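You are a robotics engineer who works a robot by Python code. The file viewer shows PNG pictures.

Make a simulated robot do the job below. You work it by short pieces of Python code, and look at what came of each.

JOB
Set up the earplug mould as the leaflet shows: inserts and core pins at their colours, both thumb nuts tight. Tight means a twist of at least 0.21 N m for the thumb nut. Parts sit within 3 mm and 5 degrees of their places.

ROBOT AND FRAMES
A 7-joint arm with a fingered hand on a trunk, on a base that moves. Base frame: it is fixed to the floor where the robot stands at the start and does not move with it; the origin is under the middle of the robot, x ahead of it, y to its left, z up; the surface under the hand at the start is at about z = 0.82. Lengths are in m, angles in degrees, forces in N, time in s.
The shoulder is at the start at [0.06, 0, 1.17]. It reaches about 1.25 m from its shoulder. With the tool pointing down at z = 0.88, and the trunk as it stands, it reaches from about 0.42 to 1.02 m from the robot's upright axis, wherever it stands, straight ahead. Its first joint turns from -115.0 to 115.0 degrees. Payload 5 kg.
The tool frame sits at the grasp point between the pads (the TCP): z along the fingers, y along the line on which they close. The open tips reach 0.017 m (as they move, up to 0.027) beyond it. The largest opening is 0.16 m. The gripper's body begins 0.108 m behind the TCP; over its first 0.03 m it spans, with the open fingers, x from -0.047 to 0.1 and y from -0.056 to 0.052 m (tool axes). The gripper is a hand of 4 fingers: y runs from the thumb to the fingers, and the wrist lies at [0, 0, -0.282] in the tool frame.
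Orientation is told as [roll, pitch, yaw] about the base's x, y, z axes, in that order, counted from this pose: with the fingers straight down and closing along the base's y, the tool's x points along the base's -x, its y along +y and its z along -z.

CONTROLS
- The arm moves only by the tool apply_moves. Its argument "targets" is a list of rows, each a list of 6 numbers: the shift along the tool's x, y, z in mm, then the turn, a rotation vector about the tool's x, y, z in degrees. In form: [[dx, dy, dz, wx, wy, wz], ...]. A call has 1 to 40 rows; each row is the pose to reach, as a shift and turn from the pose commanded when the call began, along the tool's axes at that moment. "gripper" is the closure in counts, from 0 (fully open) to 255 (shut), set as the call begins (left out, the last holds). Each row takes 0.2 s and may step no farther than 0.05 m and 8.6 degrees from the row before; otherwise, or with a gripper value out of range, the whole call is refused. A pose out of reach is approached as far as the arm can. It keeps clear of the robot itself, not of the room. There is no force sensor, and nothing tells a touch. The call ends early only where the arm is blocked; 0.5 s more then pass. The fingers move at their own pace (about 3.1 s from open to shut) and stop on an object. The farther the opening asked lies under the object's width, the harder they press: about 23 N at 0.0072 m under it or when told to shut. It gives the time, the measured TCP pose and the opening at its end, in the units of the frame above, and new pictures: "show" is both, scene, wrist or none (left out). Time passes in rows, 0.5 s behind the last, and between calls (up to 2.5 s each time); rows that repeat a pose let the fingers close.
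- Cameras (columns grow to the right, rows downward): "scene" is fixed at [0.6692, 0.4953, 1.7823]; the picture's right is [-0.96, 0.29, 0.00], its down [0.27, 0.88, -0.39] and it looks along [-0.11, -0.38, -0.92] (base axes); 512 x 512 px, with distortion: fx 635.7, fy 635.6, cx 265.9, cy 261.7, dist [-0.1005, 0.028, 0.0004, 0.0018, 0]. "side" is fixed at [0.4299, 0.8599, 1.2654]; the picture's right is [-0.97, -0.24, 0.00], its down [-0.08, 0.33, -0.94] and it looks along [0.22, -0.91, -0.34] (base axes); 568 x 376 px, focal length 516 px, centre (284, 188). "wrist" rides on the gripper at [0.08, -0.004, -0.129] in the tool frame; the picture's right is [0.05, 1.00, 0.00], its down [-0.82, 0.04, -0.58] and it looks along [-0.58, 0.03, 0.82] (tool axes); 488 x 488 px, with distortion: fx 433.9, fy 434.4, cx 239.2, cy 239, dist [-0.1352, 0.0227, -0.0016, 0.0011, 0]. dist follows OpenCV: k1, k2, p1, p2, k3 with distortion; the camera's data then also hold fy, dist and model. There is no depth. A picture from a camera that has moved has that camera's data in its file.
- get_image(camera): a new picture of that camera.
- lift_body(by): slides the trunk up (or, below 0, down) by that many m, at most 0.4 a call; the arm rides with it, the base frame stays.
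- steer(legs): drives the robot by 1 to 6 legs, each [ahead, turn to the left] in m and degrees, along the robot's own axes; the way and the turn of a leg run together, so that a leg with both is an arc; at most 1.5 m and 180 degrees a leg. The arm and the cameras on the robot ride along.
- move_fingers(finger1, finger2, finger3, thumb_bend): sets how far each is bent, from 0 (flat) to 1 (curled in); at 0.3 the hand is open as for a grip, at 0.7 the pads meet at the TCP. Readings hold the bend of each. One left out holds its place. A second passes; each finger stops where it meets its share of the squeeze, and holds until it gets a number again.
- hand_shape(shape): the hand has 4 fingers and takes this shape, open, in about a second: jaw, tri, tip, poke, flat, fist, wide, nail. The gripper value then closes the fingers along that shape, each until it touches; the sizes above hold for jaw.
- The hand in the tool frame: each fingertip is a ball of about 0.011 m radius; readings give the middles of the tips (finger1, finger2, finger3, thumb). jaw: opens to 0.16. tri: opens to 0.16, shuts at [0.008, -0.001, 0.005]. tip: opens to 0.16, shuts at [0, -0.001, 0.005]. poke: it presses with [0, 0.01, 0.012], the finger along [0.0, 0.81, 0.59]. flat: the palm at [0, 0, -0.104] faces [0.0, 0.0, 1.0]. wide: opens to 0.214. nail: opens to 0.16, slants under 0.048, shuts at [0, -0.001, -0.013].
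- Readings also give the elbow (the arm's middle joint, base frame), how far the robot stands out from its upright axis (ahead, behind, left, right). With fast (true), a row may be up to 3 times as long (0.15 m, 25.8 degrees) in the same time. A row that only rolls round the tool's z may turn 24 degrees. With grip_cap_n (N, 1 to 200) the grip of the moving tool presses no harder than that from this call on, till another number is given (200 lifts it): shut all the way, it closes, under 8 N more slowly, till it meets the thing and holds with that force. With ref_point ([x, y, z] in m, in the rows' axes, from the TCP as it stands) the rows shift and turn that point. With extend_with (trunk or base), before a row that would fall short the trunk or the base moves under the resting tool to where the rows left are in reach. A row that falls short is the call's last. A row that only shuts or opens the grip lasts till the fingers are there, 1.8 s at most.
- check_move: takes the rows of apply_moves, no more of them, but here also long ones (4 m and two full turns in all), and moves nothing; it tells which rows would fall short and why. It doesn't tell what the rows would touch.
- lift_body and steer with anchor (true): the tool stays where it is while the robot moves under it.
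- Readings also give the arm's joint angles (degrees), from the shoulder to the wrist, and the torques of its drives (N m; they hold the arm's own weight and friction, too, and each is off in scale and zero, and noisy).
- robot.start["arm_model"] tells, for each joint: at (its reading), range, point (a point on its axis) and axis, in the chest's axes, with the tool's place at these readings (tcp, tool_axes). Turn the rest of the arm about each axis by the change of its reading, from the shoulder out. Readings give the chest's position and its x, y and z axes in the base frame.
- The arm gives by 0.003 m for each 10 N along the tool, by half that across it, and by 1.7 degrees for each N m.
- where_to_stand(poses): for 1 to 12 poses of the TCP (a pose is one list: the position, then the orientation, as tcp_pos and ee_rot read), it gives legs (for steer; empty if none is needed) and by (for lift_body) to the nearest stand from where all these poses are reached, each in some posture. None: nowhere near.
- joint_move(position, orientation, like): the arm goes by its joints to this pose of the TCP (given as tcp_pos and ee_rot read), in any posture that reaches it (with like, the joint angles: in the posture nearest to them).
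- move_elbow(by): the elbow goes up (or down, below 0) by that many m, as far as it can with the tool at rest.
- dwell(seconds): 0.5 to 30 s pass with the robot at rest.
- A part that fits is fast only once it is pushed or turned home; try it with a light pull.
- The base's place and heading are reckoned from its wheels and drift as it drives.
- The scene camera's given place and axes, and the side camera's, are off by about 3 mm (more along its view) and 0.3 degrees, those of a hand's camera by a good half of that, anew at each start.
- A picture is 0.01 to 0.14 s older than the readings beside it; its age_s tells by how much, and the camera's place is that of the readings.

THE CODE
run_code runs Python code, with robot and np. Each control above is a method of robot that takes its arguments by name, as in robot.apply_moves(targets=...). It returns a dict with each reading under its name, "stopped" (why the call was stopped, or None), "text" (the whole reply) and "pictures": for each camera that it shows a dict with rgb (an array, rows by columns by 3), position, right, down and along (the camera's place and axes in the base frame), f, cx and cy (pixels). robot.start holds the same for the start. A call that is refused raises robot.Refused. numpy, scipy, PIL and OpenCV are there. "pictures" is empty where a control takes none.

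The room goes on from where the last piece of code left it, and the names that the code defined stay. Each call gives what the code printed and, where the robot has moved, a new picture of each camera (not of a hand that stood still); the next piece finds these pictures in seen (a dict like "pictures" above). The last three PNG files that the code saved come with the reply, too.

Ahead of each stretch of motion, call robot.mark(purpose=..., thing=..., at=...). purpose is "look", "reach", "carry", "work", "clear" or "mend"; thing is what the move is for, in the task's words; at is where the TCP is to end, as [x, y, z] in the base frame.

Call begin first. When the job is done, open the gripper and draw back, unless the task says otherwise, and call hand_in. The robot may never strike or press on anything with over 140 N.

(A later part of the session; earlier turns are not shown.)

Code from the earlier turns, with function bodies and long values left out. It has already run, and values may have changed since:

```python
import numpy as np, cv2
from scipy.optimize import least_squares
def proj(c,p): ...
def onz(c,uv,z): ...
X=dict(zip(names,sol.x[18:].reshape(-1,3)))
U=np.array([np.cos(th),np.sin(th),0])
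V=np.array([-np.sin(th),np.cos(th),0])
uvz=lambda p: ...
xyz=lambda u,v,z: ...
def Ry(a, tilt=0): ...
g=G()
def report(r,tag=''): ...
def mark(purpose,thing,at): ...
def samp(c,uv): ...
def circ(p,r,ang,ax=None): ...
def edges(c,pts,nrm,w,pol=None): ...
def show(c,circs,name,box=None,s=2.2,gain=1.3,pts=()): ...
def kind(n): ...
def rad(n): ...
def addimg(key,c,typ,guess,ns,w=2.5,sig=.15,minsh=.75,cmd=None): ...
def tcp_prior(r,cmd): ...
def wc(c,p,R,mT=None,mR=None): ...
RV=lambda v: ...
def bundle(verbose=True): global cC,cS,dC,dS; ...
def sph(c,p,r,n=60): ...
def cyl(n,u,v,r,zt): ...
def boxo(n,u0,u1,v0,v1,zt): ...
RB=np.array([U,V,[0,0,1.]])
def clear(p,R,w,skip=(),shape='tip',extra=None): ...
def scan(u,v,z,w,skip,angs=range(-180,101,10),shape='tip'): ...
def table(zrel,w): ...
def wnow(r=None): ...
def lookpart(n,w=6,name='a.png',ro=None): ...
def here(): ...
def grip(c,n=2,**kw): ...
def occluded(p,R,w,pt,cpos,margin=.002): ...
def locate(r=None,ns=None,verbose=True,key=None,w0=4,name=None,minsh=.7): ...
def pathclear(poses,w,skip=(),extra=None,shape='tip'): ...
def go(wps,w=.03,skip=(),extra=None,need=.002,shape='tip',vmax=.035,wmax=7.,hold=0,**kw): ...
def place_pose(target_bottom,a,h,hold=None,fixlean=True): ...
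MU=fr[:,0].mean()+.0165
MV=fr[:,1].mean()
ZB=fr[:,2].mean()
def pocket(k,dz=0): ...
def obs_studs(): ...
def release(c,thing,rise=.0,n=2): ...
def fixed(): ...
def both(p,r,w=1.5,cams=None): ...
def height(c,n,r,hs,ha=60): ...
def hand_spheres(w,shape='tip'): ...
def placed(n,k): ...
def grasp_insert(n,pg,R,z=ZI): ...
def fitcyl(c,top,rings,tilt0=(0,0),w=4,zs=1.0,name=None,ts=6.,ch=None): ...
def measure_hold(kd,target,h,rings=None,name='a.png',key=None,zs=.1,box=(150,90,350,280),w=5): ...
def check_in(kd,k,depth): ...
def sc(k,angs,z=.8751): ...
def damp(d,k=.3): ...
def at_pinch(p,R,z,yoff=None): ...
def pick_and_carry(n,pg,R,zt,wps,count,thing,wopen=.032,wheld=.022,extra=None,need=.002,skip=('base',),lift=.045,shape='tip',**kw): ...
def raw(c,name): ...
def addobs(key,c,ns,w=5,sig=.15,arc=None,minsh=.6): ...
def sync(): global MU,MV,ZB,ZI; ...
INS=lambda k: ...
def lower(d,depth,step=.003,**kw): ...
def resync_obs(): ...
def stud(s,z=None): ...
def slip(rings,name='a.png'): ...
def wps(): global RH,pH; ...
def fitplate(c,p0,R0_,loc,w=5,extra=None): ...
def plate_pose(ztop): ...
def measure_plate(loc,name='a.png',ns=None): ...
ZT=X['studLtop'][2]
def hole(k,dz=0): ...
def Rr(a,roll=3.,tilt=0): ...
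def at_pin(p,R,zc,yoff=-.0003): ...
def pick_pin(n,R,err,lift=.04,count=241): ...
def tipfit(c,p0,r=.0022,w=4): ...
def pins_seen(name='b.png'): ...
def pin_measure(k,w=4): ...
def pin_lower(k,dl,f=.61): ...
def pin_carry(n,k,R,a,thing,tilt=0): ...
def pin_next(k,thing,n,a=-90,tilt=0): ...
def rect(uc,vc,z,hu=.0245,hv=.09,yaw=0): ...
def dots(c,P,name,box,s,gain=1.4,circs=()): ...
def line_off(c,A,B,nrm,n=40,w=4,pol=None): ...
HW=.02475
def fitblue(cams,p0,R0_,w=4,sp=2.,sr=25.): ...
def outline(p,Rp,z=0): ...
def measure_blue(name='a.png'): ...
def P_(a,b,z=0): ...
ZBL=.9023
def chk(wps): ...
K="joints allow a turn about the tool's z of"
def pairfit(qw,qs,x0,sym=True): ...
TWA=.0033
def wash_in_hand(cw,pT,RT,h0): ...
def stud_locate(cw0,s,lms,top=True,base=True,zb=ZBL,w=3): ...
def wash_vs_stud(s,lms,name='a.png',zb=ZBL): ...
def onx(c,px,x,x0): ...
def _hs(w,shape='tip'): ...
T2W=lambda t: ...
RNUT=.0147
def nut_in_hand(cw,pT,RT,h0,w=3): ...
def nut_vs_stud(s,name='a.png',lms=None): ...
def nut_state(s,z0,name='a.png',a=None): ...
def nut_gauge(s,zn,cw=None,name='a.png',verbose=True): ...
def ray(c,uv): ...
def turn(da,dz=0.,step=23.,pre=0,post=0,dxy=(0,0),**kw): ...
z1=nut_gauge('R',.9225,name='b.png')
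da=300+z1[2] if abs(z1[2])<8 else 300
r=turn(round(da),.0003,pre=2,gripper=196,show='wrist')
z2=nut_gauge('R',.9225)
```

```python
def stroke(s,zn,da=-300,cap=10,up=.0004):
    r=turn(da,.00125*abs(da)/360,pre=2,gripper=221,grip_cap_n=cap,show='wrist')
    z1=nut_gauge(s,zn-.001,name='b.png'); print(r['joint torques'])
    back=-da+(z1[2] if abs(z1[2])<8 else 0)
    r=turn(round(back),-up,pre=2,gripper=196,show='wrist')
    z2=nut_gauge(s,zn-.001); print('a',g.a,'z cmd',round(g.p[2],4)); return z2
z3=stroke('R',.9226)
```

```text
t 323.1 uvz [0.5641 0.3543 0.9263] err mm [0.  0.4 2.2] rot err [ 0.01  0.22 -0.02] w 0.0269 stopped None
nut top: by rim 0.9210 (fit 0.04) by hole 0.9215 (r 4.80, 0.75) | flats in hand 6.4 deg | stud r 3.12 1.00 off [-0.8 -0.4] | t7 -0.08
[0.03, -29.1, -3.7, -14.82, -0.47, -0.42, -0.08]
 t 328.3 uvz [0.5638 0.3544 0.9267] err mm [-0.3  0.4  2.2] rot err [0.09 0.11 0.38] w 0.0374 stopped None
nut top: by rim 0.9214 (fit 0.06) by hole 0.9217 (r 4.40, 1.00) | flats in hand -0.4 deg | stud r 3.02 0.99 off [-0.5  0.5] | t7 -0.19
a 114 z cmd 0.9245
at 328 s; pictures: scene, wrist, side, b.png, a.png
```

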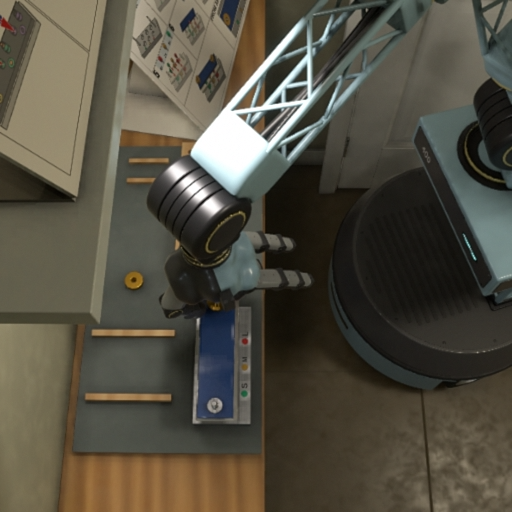

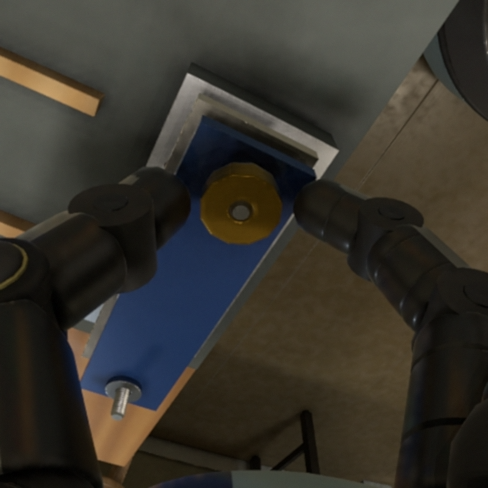

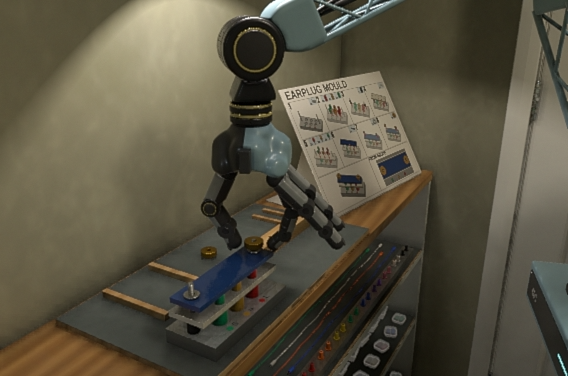

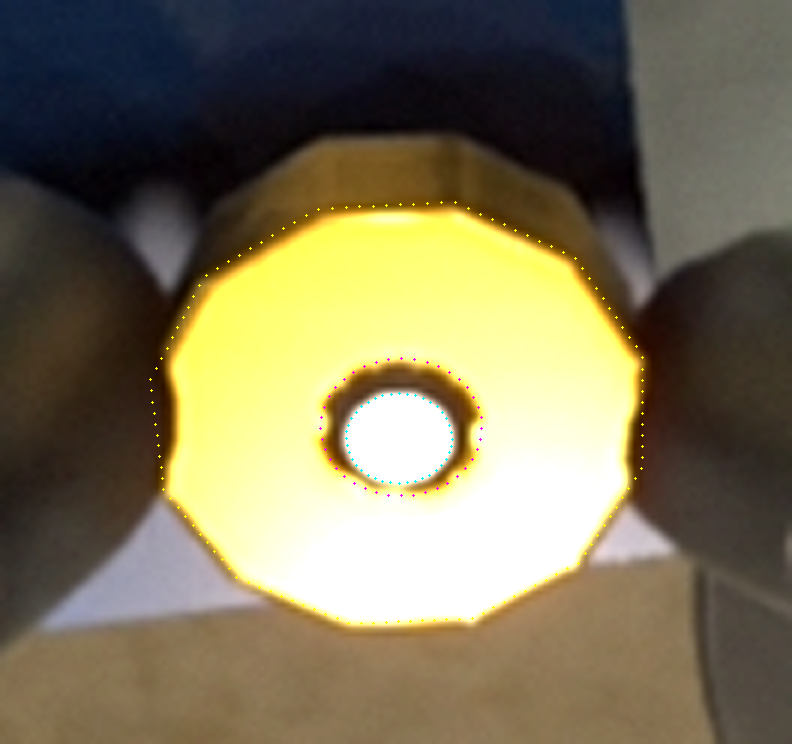

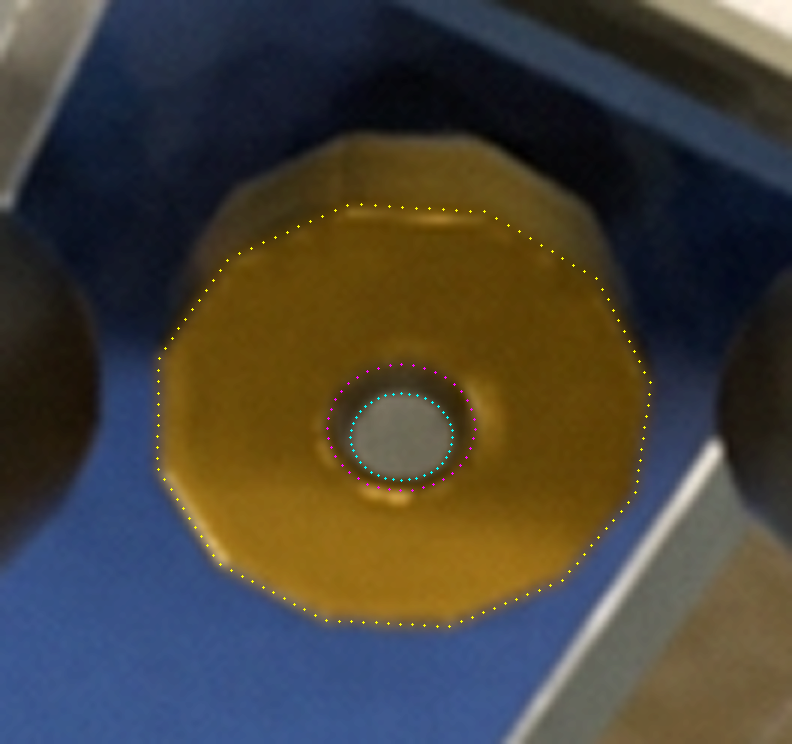

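```python
z4=stroke('R',.9216,up=.0007)
nut_state('R',z4[0],name='c.png')
```

```text
t 333.5 uvz [0.5641 0.3543 0.9238] err mm [0.  0.4 0.3] rot err [-0.04 -0.09  0.18] w 0.0251 stopped None
nut top: by rim 0.9199 (fit 0.05) by hole 0.9210 (r 4.81, 0.80) | flats in hand 2.9 deg | stud r 3.03 1.00 off [-0.  -0.7] | t7 0.0
[-0.14, -29.45, -3.0, -14.32, -0.29, -0.4, 0.0]
 t 338.7 uvz [0.5635 0.3539 0.9253] err mm [-0.6 -0.1  1.1] rot err [0.   0.   0.18] w 0.0372 stopped None
nut top: by rim 0.9221 (fit 0.03) by hole 0.9228 (r 4.36, 0.95) | flats in hand 0.8 deg | stud r 3.86 0.92 off [ 0.6 -1.2] | t7 -0.17
a 117 z cmd 0.9242
nut top z (far rim, near foot) [0.9205 0.9198] | hole in hand [-0.6 -0.8  4.6] 0.74 | TCP z cmd 0.9242 read 0.9253 | torques [0.08, -27.3, 0.78, -14.84, -0.27, -0.36, -0.17]
at 339 s; pictures: scene, wrist, side, b.png, a.png, c.png
```

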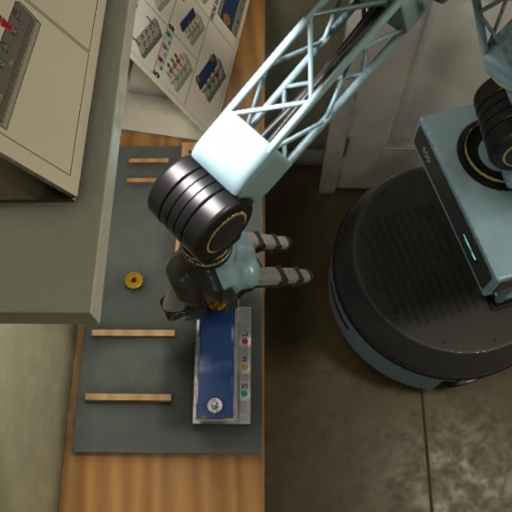

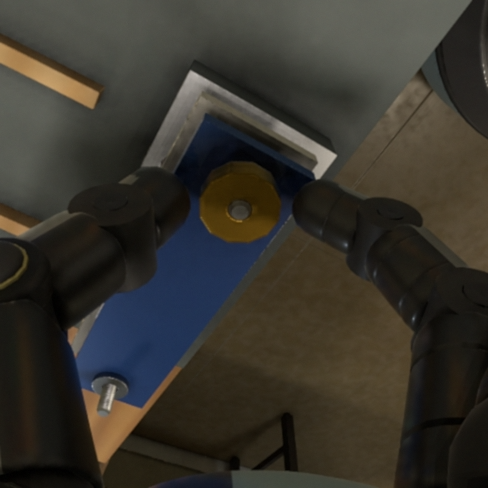

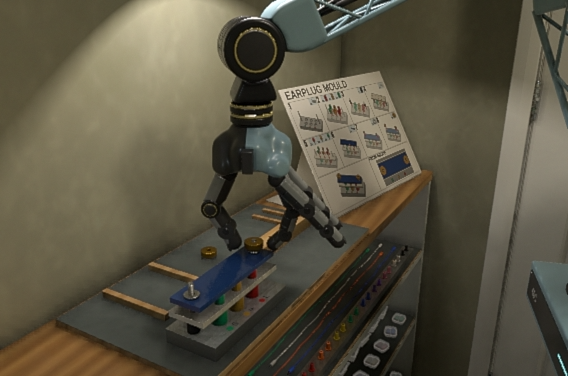

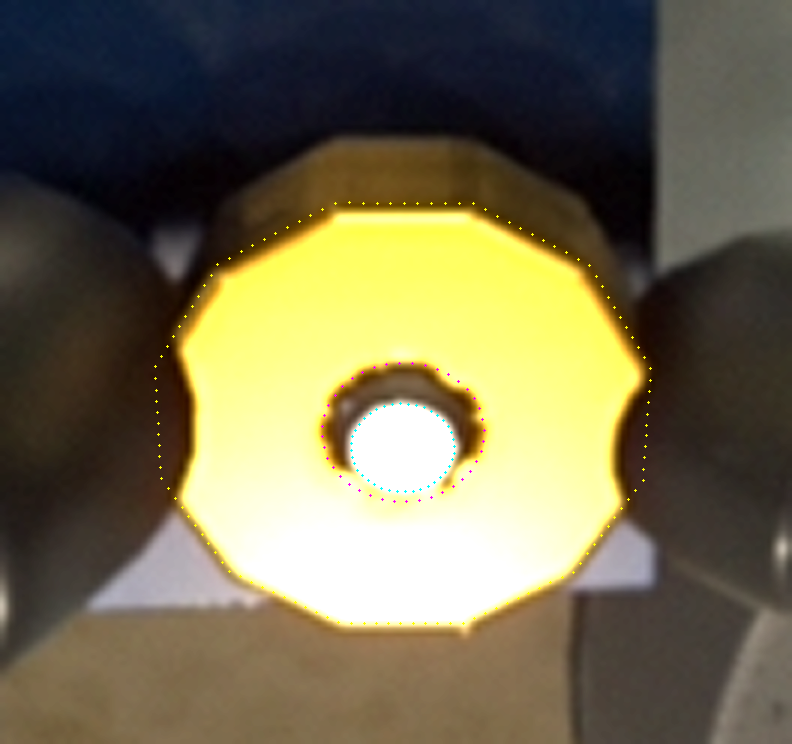

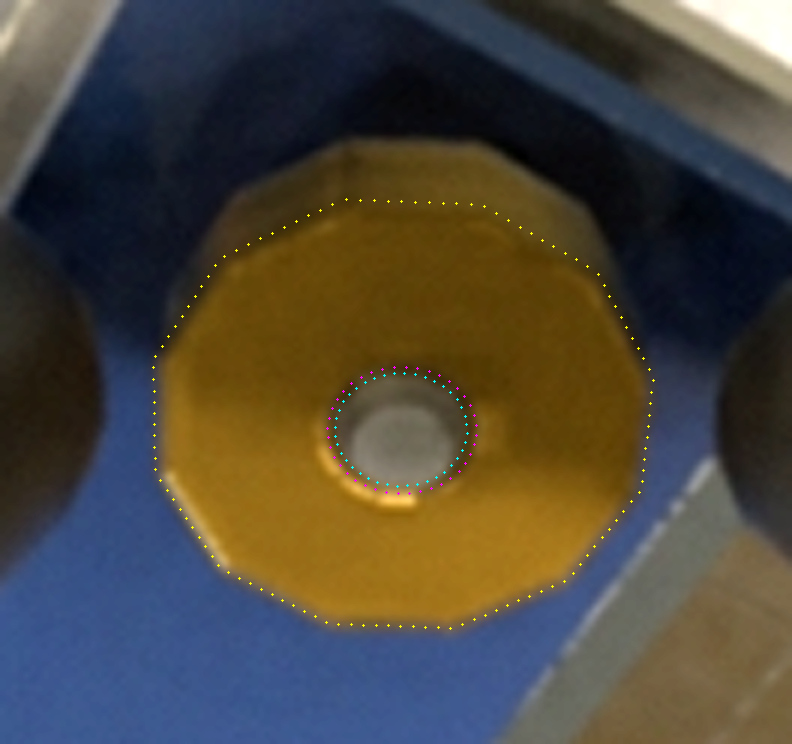

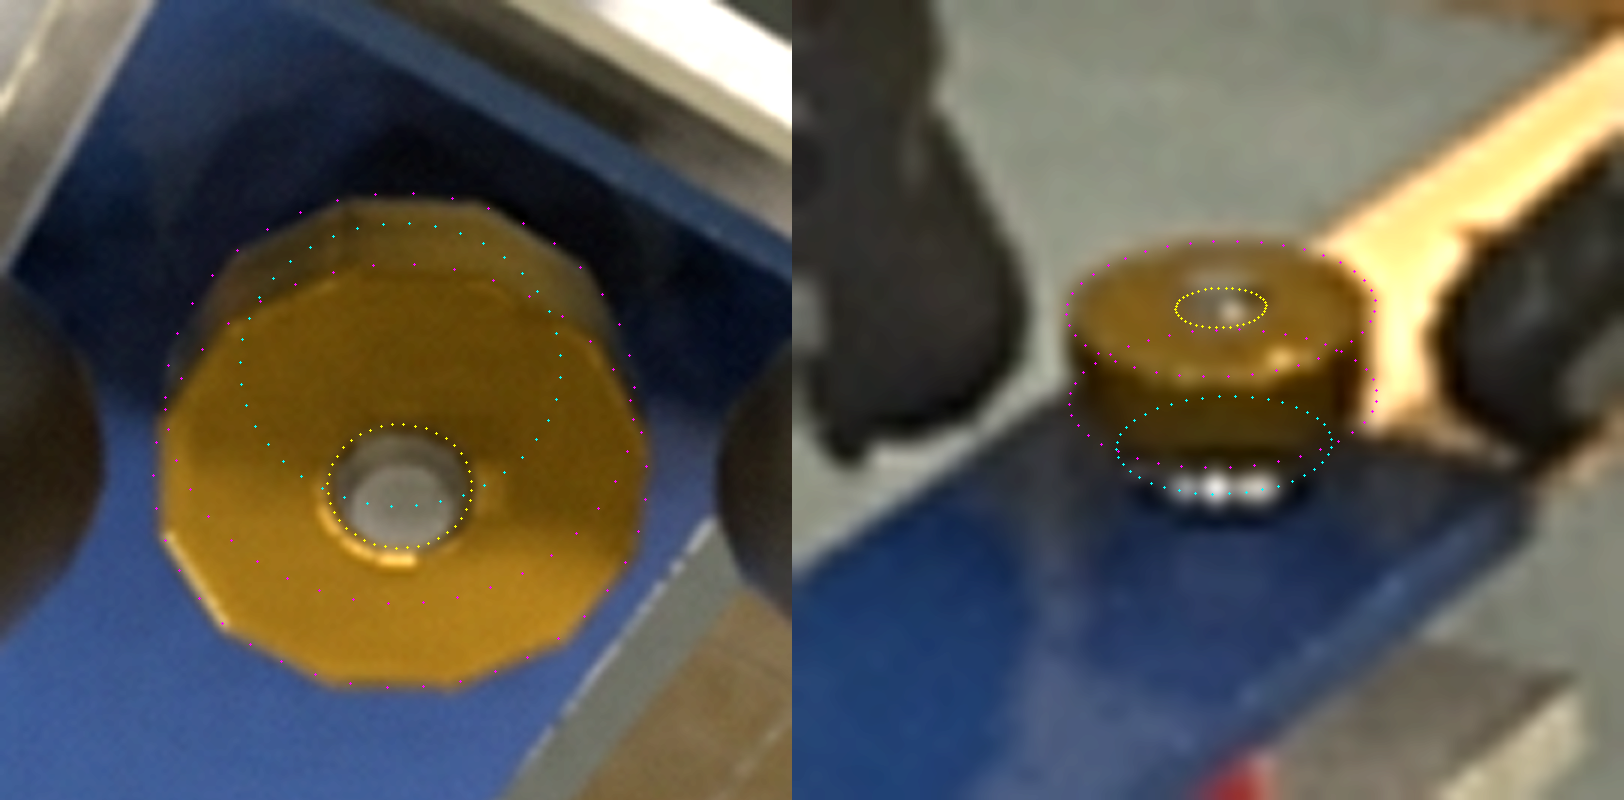

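```python
q=robot.get_image(camera='wrist'); print({k:v for k,v in q.items() if k in('joint torques','ee_rot','time_s')})
def flats(s,z,name=None,cw=None):
    """turn of the nut's flats against the hand, from the far rim (centre free)"""
    pT,RT=tcp_prior(g.last,(g.p,g.R)); cw=wc(wnow() if cw is None else cw,pT,g.R); c0=stud(s,z)
    dn=uvz(cw['position']-c0); an=np.arctan2(dn[1],dn[0]); aa=an+np.pi+np.radians(np.arange(-50,51,1.5))
    q=proj(cw,circ(c0,RNUT,aa)); nr=q-proj(cw,c0); nr/=np.linalg.norm(nr,axis=1)[:,None]
    o,st_=edges(cw,q,nr,5,pol=[-.7,-.3,.6]); P0=np.array([onz(cw,e,z) for e in q+o[:,None]*nr])-c0; best=None
    for ph in np.radians(np.arange(0,30,5.)):
        def f(x):
            pu,pv=P0@U-x[0]*1e-3,P0@V-x[1]*1e-3; a_=np.arctan2(pv,pu)
            return (np.hypot(pu,pv)*np.cos(((a_-x[2]+np.pi/12)%(np.pi/6))-np.pi/12)-.0145)*1e3
        so=least_squares(f,[0,0,ph],x_scale=[1,1,.1],loss='cauchy',f_scale=.1)
        if best is None or so.cost<best.cost: best=so
    x=best.x; ph=(np.degrees(x[2])-g.a+15)%30-15
    if name:
        aa=np.radians(np.arange(0,360,3.)); rr=.0145/np.cos(((aa-x[2]+np.pi/12)%(np.pi/6))-np.pi/12); P=c0+xyz(x[0]*1e-3,x[1]*1e-3,0)+rr[:,None]*(np.cos(aa)[:,None]*U+np.sin(aa)[:,None]*V)
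        q=proj(cw,c0); dots(cw,P,name,(q[0]-66,q[1]-70,q[0]+66,q[1]+54),6,1.8)
    return ph,np.median(abs(best.fun))
f0=flats('R',.9205)[0]; print(f0)
for i in range(5):
    r=turn(-60,.0001,pre=2 if i==0 else 0,gripper=221,grip_cap_n=10,show='wrist')
    f1,e1=flats('R',.9203,'a.png'); t7=r['joint torques'][6]; lag=(f1-f0+15)%30-15
    print('a',g.a,'flats',round(f1,1),round(e1,2),'lag',round(lag,1),'t7',t7,r['fingertips'][1],r['fingertips'][3]); f0=f1
    if t7>.03 or abs(lag)>4.5: break
```

```text
{}
0.8295437938558337
 t 341.1 uvz [0.5638 0.3539 0.9251] err mm [-0.3 -0.   1. ] rot err [ 0.06 -0.08 -0.22] w 0.0258 stopped None
a 57 flats 0.3 0.03 lag -0.5 t7 -0.36 [0.0001, 0.0217, 0.0056] [-0.0003, -0.0243, 0.0038]
 t 342.3 uvz [0.5635 0.3539 0.9248] err mm [-0.6 -0.   0.8] rot err [ 0.13  0.06 -0.22] w 0.0255 stopped None
a -3 flats 0.5 0.03 lag 0.2 t7 -0.19 [0.0001, 0.0217, 0.0056] [-0.0003, -0.0243, 0.0038]
 t 343.5 uvz [0.5646 0.3537 0.9244] err mm [ 0.6 -0.3  0.5] rot err [-0.12  0.08 -0.12] w 0.0255 stopped None
a -63 flats -0.8 0.06 lag -1.3 t7 -0.23 [0.0001, 0.0217, 0.0056] [-0.0003, -0.0243, 0.0038]
 t 344.8 uvz [0.5649 0.3538 0.9242] err mm [ 0.8 -0.1  0.4] rot err [ 0.08  0.06 -0.22] w 0.0255 stopped None
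a -123 flats 1.2 0.05 lag 2.0 t7 -0.26 [0.0001, 0.0217, 0.0056] [-0.0003, -0.0243, 0.0038]
 t 346.0 uvz [0.5651 0.3538 0.9241] err mm [ 1.  -0.2  0.4] rot err [ 0.09 -0.03 -0.02] w 0.0255 stopped None
a -183 flats -0.2 0.04 lag -1.5 t7 -0.14 [0.0001, 0.0217, 0.0056] [-0.0003, -0.0243, 0.0038]
at 346 s; pictures: scene, wrist, side, a.png
```

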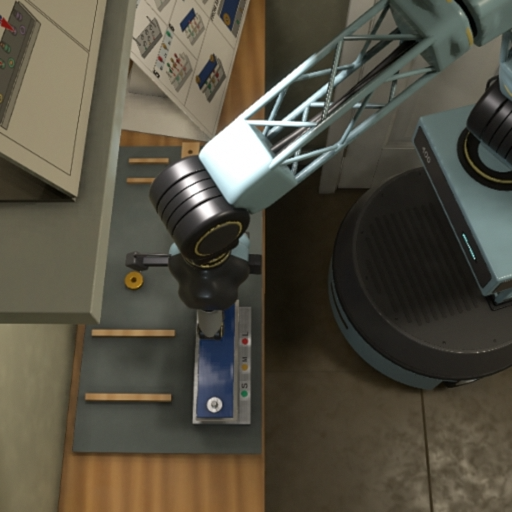

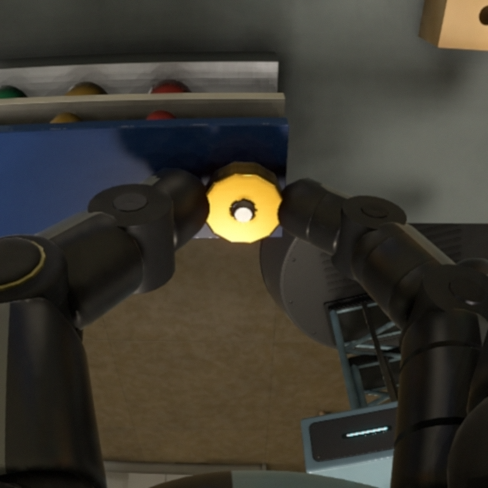

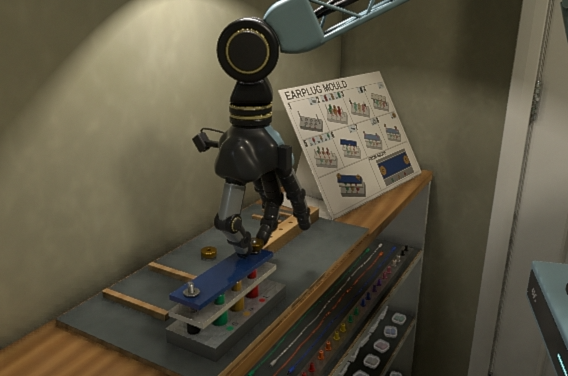

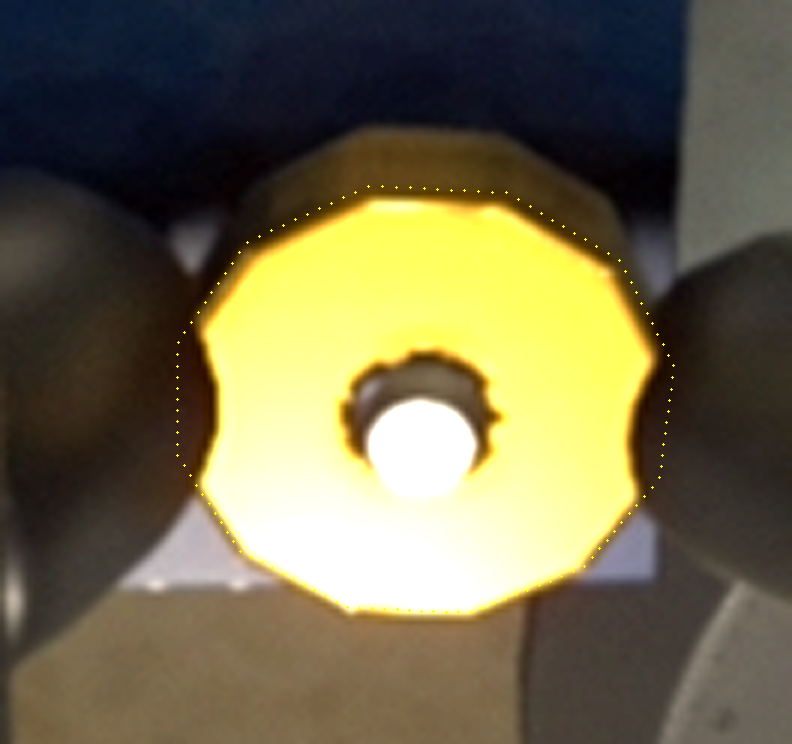

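```python
r=turn(300,0,pre=2,gripper=196,show='wrist'); f0=flats('R',.9196)[0]; print(f0,r['joint torques'])
nut_state('R',.9196,name='c.png')
def creep(s,z,n,f0,da=-45,cap=10,first=True):
    for i in range(n):
        r=turn(da,0,pre=2 if (i==0 and first) else 0,gripper=221,grip_cap_n=cap,show='wrist')
        f1,e1=flats(s,z,'a.png'); t7=r['joint torques'][6]; lag=(f1-f0+15)%30-15
        print('a',g.a,'flats',round(f1,1),round(e1,2),'lag',round(lag,1),'t7',t7,r['fingertips'][1],r['fingertips'][3]); f0=f1
        if t7>.03 or abs(lag)>4.5: break
    return f0
f0=creep('R',.9194,6,f0)
```

```text
t 353.9 uvz [0.5641 0.3533 0.9243] err mm [ 0.  -0.7  0.6] rot err [-0.21  0.06  0.38] w 0.0362 stopped None
0.6888220343259093 [-0.32, -29.81, 0.41, -14.35, -0.15, -0.34, -0.08]
nut top z (far rim, near foot) [0.9193 0.9189] | hole in hand [-0.7 -0.   4.9] 0.9 | TCP z cmd 0.9237 read 0.9243 | torques [-0.32, -29.81, 0.41, -14.35, -0.15, -0.34, -0.08]
 t 355.9 uvz [0.5642 0.3533 0.924 ] err mm [ 0.1 -0.7  0.3] rot err [-0.13  0.34 -0.12] w 0.0258 stopped None
a 72 flats 3.0 0.02 lag 2.4 t7 -0.11 [0.0002, 0.0227, 0.0062] [0.0002, -0.025, 0.0043]
 t 357.3 uvz [0.564  0.3538 0.9243] err mm [-0.1 -0.2  0.6] rot err [-0.02  0.1  -0.02] w 0.0257 stopped None
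a 27 flats 3.6 0.03 lag 0.6 t7 -0.11 [0.0002, 0.0227, 0.0062] [0.0002, -0.025, 0.0043]
 t 358.6 uvz [0.5646 0.3543 0.9233] err mm [ 0.5  0.3 -0.4] rot err [ 0.11  0.16 -0.32] w 0.0257 stopped None
a -18 flats 6.0 0.03 lag 2.3 t7 -0.16 [0.0002, 0.0227, 0.0062] [0.0002, -0.025, 0.0043]
 t 359.9 uvz [0.5649 0.3544 0.9231] err mm [ 0.8  0.4 -0.6] rot err [0.2  0.04 0.08] w 0.0256 stopped None
a -63 flats 3.8 0.06 lag -2.2 t7 -0.04 [0.0002, 0.0227, 0.0062] [0.0002, -0.025, 0.0043]
 t 361.2 uvz [0.5651 0.3539 0.9234] err mm [ 1.  -0.1 -0.3] rot err [ 0.16 -0.11 -0.32] w 0.025 stopped None
a -108 flats 11.4 0.05 lag 7.6 t7 -0.18 [-0.0006, 0.0217, 0.0054] [0.0002, -0.025, 0.0043]
at 361 s; pictures: scene, wrist, side, c.png, a.png
```

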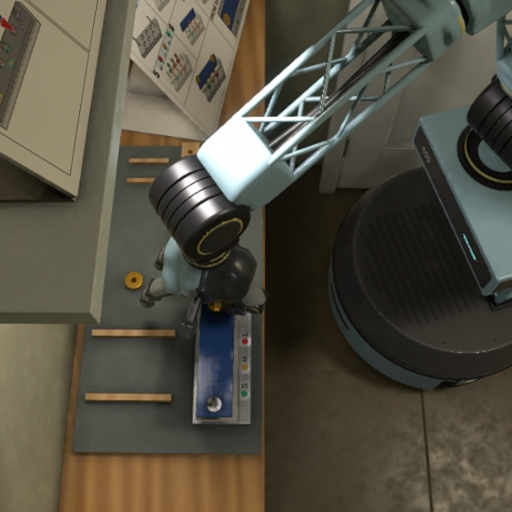

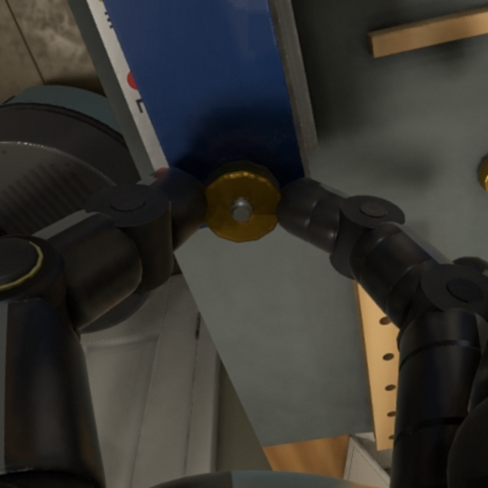

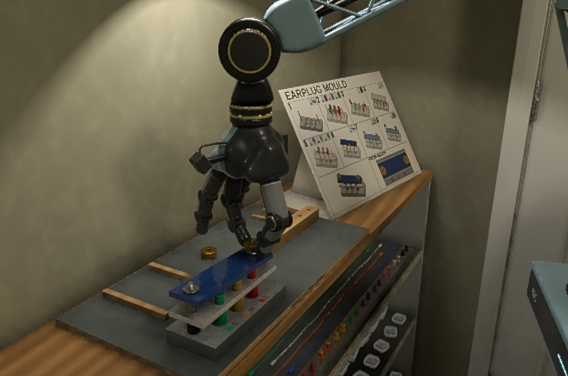

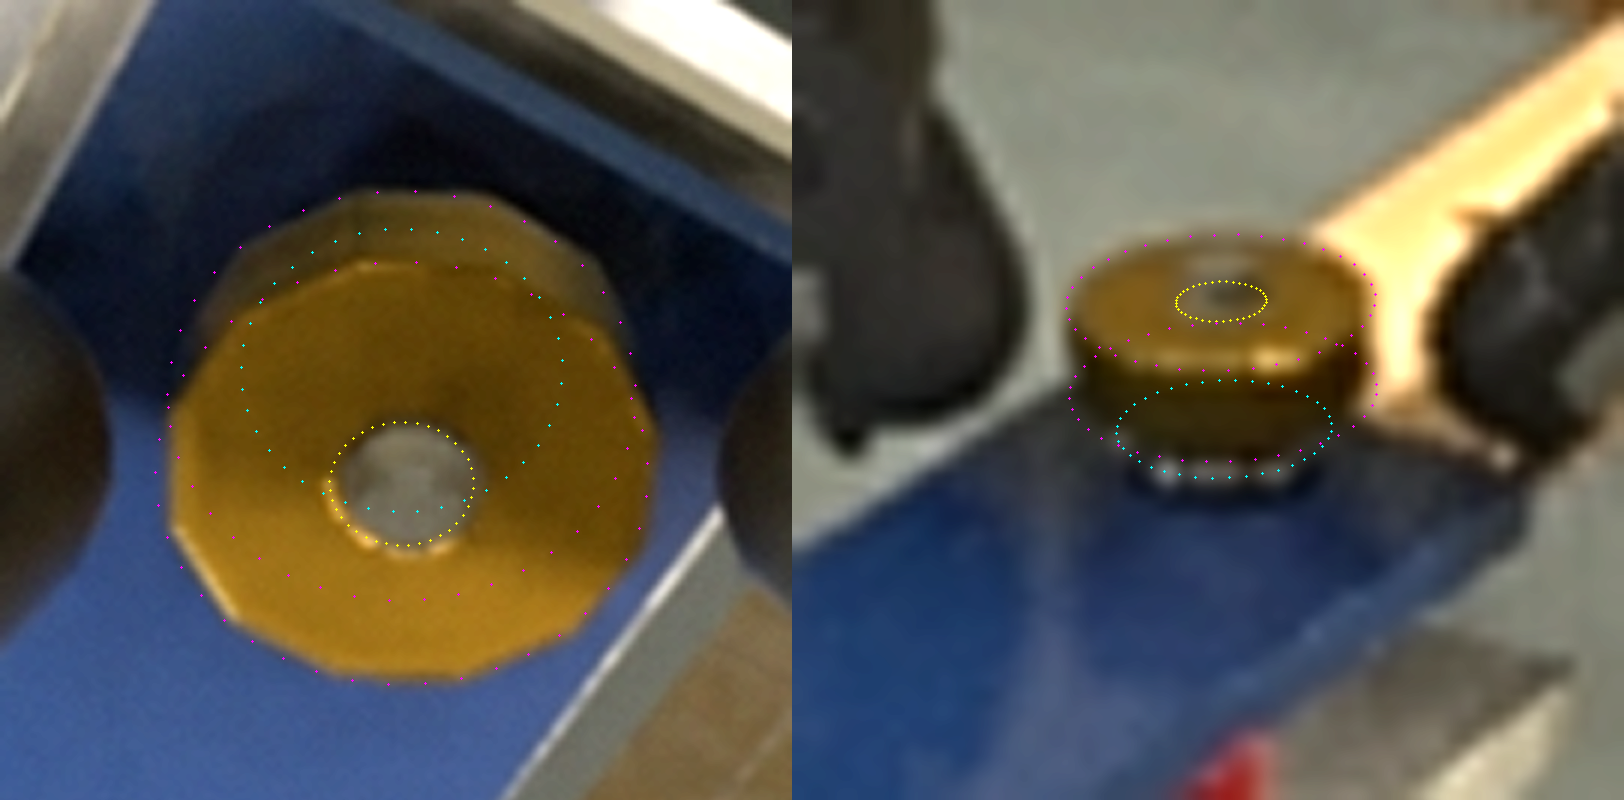

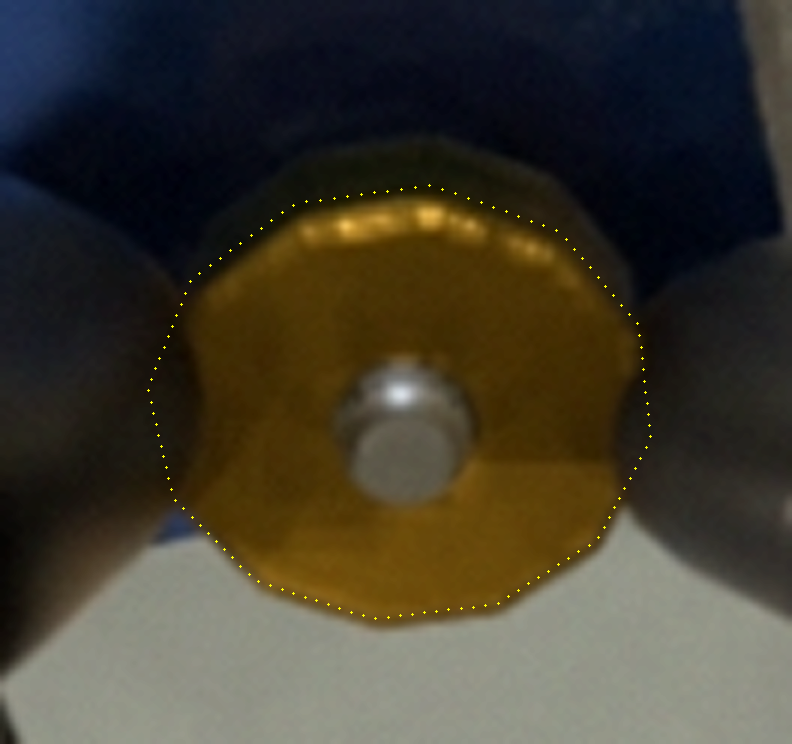

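```python
def yaw_seen(s,cw=None):
    """true yaw of the hand less the commanded one, from the blue plate's and base's long edges"""
    cw0=wnow() if cw is None else cw; cw=wc(cw0,g.p,g.R); out=[]
    for du in(-HW,HW):
        vs=np.linspace(MV-.088,MV+.088,90); P=np.array([xyz(MU-.0004+du,v,ZBL) for v in vs])
        ok=np.array([(p-cw['position'])@cw['along']>.05 and not occluded(g.p,g.R,.03,p,cw['position']) and np.linalg.norm((p-stud(s))[:2])>.034 for p in P]); q=proj(cw,P); ok&=(q.min(1)>6)&(q.max(1)<482)
        if ok.sum()<12: continue
        o,st_=line_off(cw,P[0],P[-1],U*np.sign(du),n=90,w=5,pol=[.6,.2,-.8]); ok&=st_>.02
        if ok.sum()<12: continue
        so=least_squares(lambda x:o[ok]*np.sign(du)-x[0]-x[1]*(vs[ok]-vs[ok].mean())*1e3,[0,0],loss='cauchy',f_scale=.1)
        out.append((round(float(np.degrees(so.x[1])),2),int(ok.sum()),round(float(np.median(abs(so.fun))),2)))
    return out
print(yaw_seen('R'))
f0=creep('R',.9188,1,f0,da=-20,cap=200); print(yaw_seen('R'),g.last['joint torques'])
```

```text
[(-0.98, 26, 0.03), (0.29, 18, 0.03)]
 t 362.2 uvz [0.5648 0.3541 0.9234] err mm [ 0.7  0.1 -0.3] rot err [-0.02 -0.14  0.18] w 0.0242 stopped None
a -128 flats 13.2 0.06 lag 1.8 t7 -0.04 [-0.0006, 0.0217, 0.0054] [-0.0003, -0.0239, 0.0043]
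[(-1.56, 21, 0.03)] [-0.46, -31.2, -1.73, -15.42, -0.12, -0.46, -0.04]
at 362 s; pictures: scene, wrist, side, a.png
```

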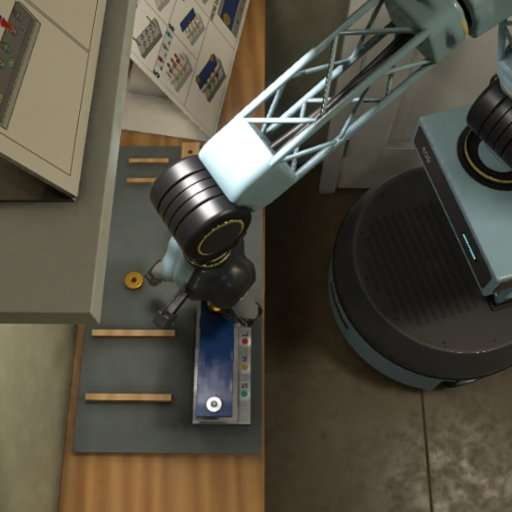

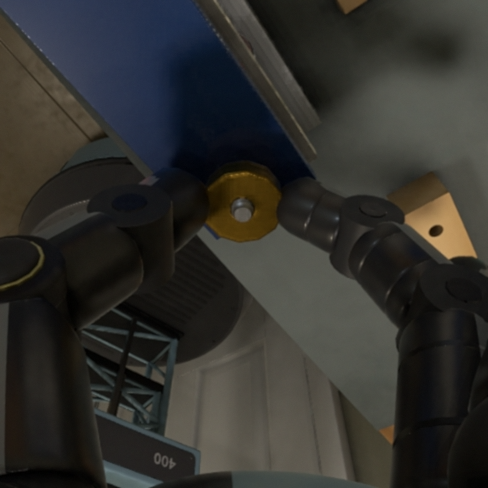

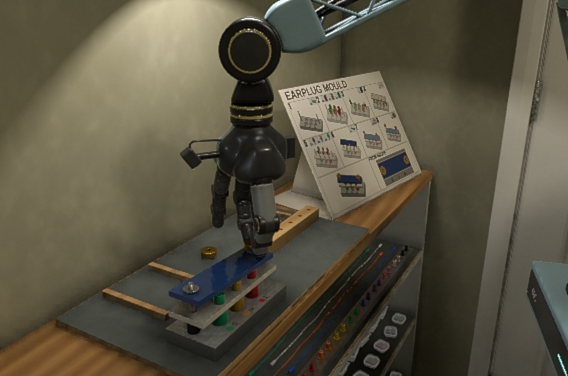

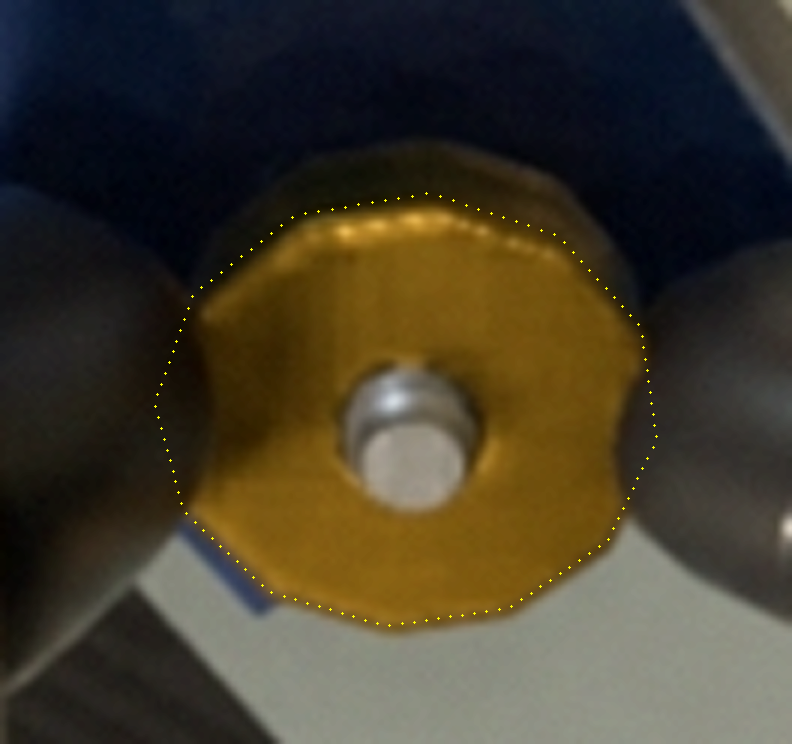

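```python
fS,fC=fixed()
Rb0=RB.T; pb0=xyz(MU-.0004,MV,ZBL)
a=dots(fS,np.vstack([outline(pb0,Rb0),outline(pb0,Rb0,-.0078)]),'a.png',(160,225,290,345),8.5,1.7,[(stud('L',ZBL+TWA),.0103),(stud('L',ZT),.003),(stud('L',ZB),.009)])
dots(fC,outline(pb0,Rb0),'b.png',(180,330,265,435),9,1.4,[(stud('L',ZBL+TWA),.0103),(stud('L',ZT),.003)]+[(X[n],.0048) for n in('dotG','dotY','dotR')]);
```

```text
at 362 s; pictures: a.png, b.png
```

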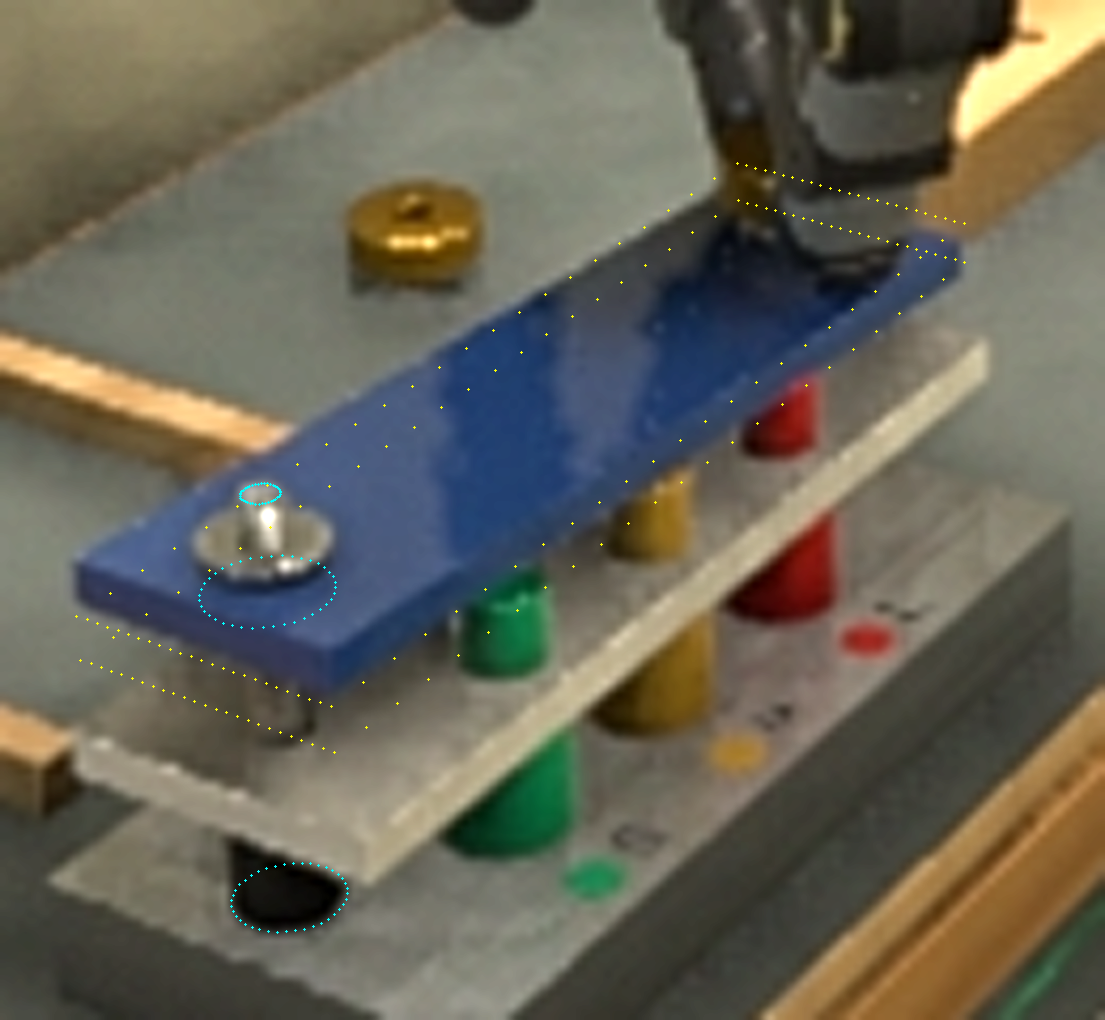

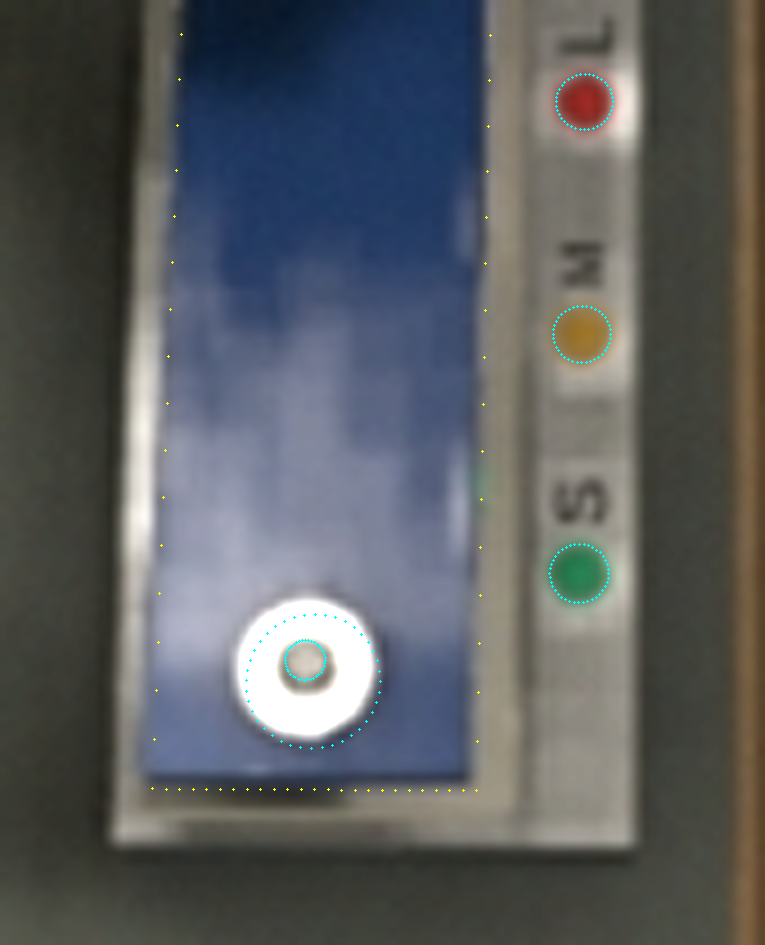

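```python
def left_lift(name=None,s='L'):
    """height of the blue plate's left end over its flat place, from the side camera"""
    fS,fC=fixed(); dz=0
    for w in(7,2):
        A,B=xyz(MU-.021,MV+.09,ZBL-.0078+dz),xyz(MU+.012,MV+.09,ZBL-.0078+dz)
        o,st_=line_off(fS,A,B,np.array([0,0,-1.]),n=16,w=w,pol=[.6,.3,-.6]); dz-=np.median(o)*1e-3
    if name: dots(fS,np.vstack([outline(pb0,Rb0),outline(pb0,Rb0,-.0078)]),name,(160,225,290,345),8.5,1.7,[(stud('L',ZBL+TWA),.0103),(stud('L',ZT),.003)])
    return round(dz*1e3,2)
print('left end up',left_lift())
mark('mend','thumb nut',g.p+[0,0,.001])
r=turn(245,-.0008,show='wrist'); print(flats('R',.9196),r['joint torques'])
print('left end up',left_lift('a.png'))
```

```text
left end up 9.75
 t 365.5 uvz [0.5651 0.3539 0.9258] err mm [ 1.  -0.1  1.3] rot err [-0.1  -0.02  0.28] w 0.0242 stopped None
(np.float64(11.721239188852621), np.float64(0.02567031081146358)) [-0.82, -28.5, 2.19, -15.14, 0.05, 0.08, -0.1]
left end up 3.92
at 366 s; pictures: scene, wrist, side, a.png
```

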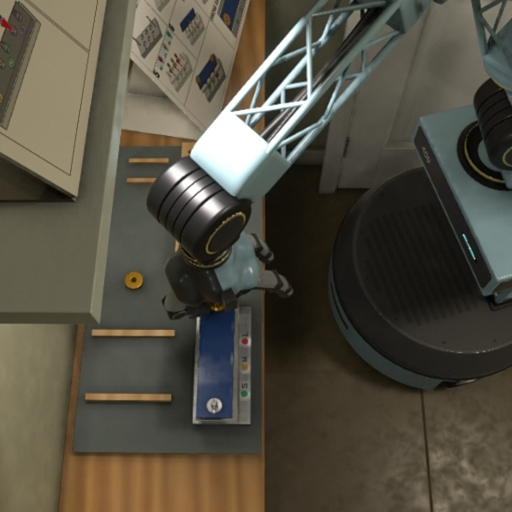

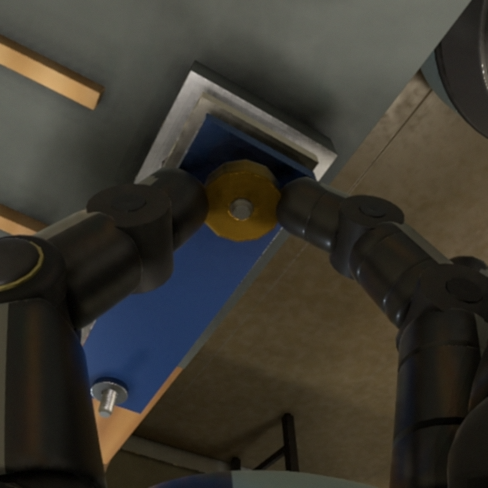

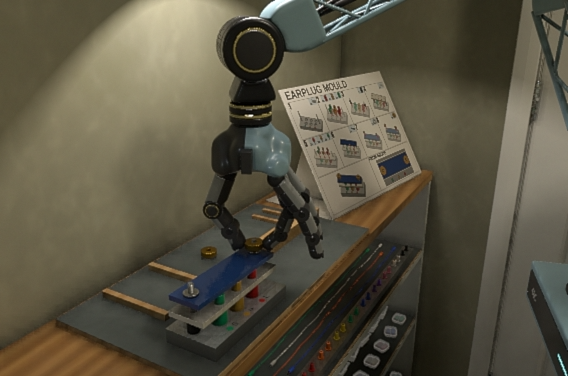

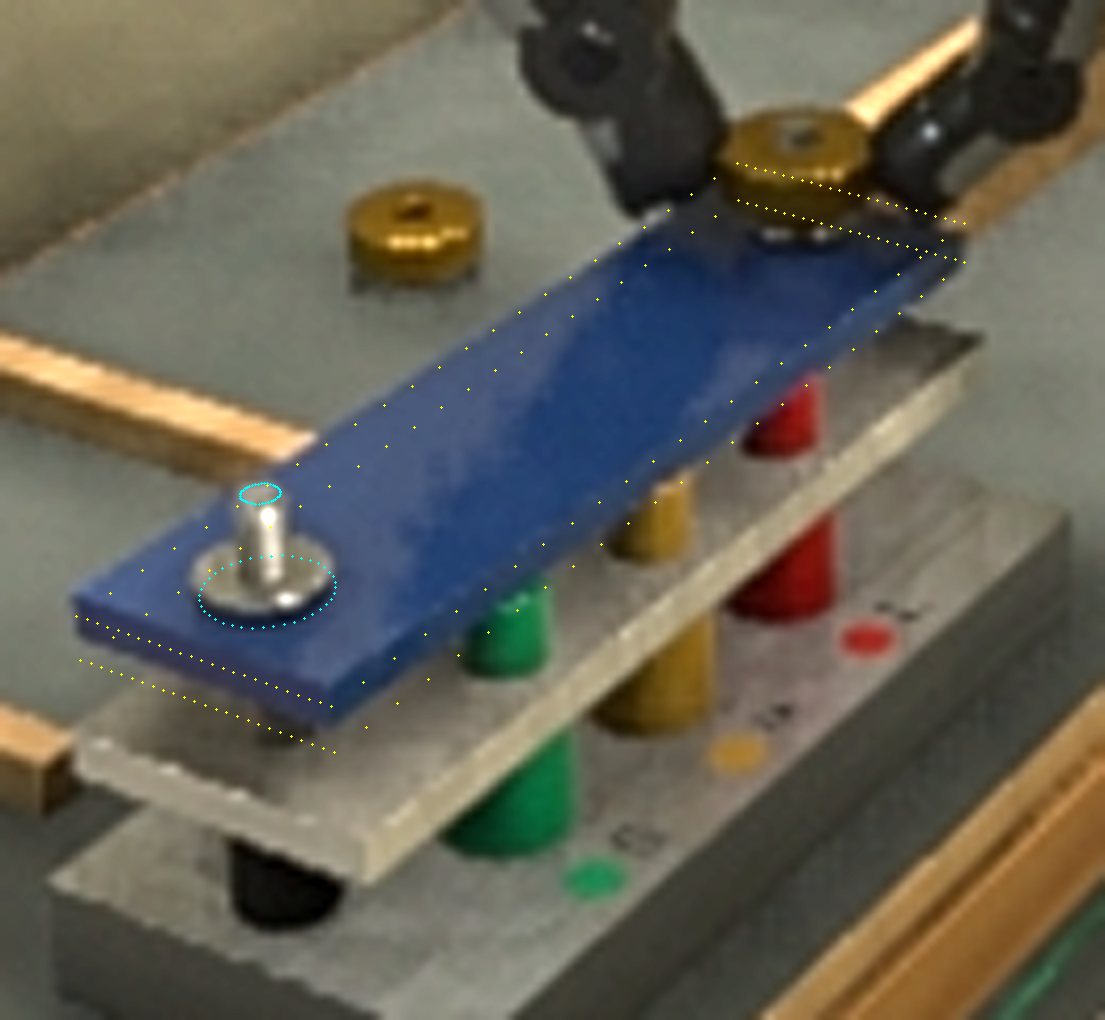

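```python
r=turn(-168,0,pre=2,gripper=196)
r=turn(168,-.0005,pre=2,gripper=221,show='wrist'); print(flats('R',.9202),r['joint torques'])
print('left end up',left_lift('a.png')); nut_state('R',.9203,name='c.png')
```

```text
t 373.1 uvz [0.5638 0.3537 0.9236] err mm [-0.3 -0.3 -0.9] rot err [-0.13  0.05  0.08] w 0.0364 stopped None
 t 376.6 uvz [0.5646 0.3545 0.9244] err mm [ 0.5  0.5 -0.6] rot err [-0.13  0.18  0.28] w 0.0261 stopped None
(np.float64(-4.371470082850067), np.float64(0.02586484074117764)) [-0.64, -28.06, 0.66, -14.17, -0.15, -0.22, -0.14]
left end up 0.64
nut top z (far rim, near foot) [0.92   0.9191] | hole in hand [-0.7  0.1  5.1] 0.81 | TCP z cmd 0.925 read 0.9244 | torques [-0.64, -28.06, 0.66, -14.17, -0.15, -0.22, -0.14]
at 377 s; pictures: scene, wrist, side, a.png, c.png
```

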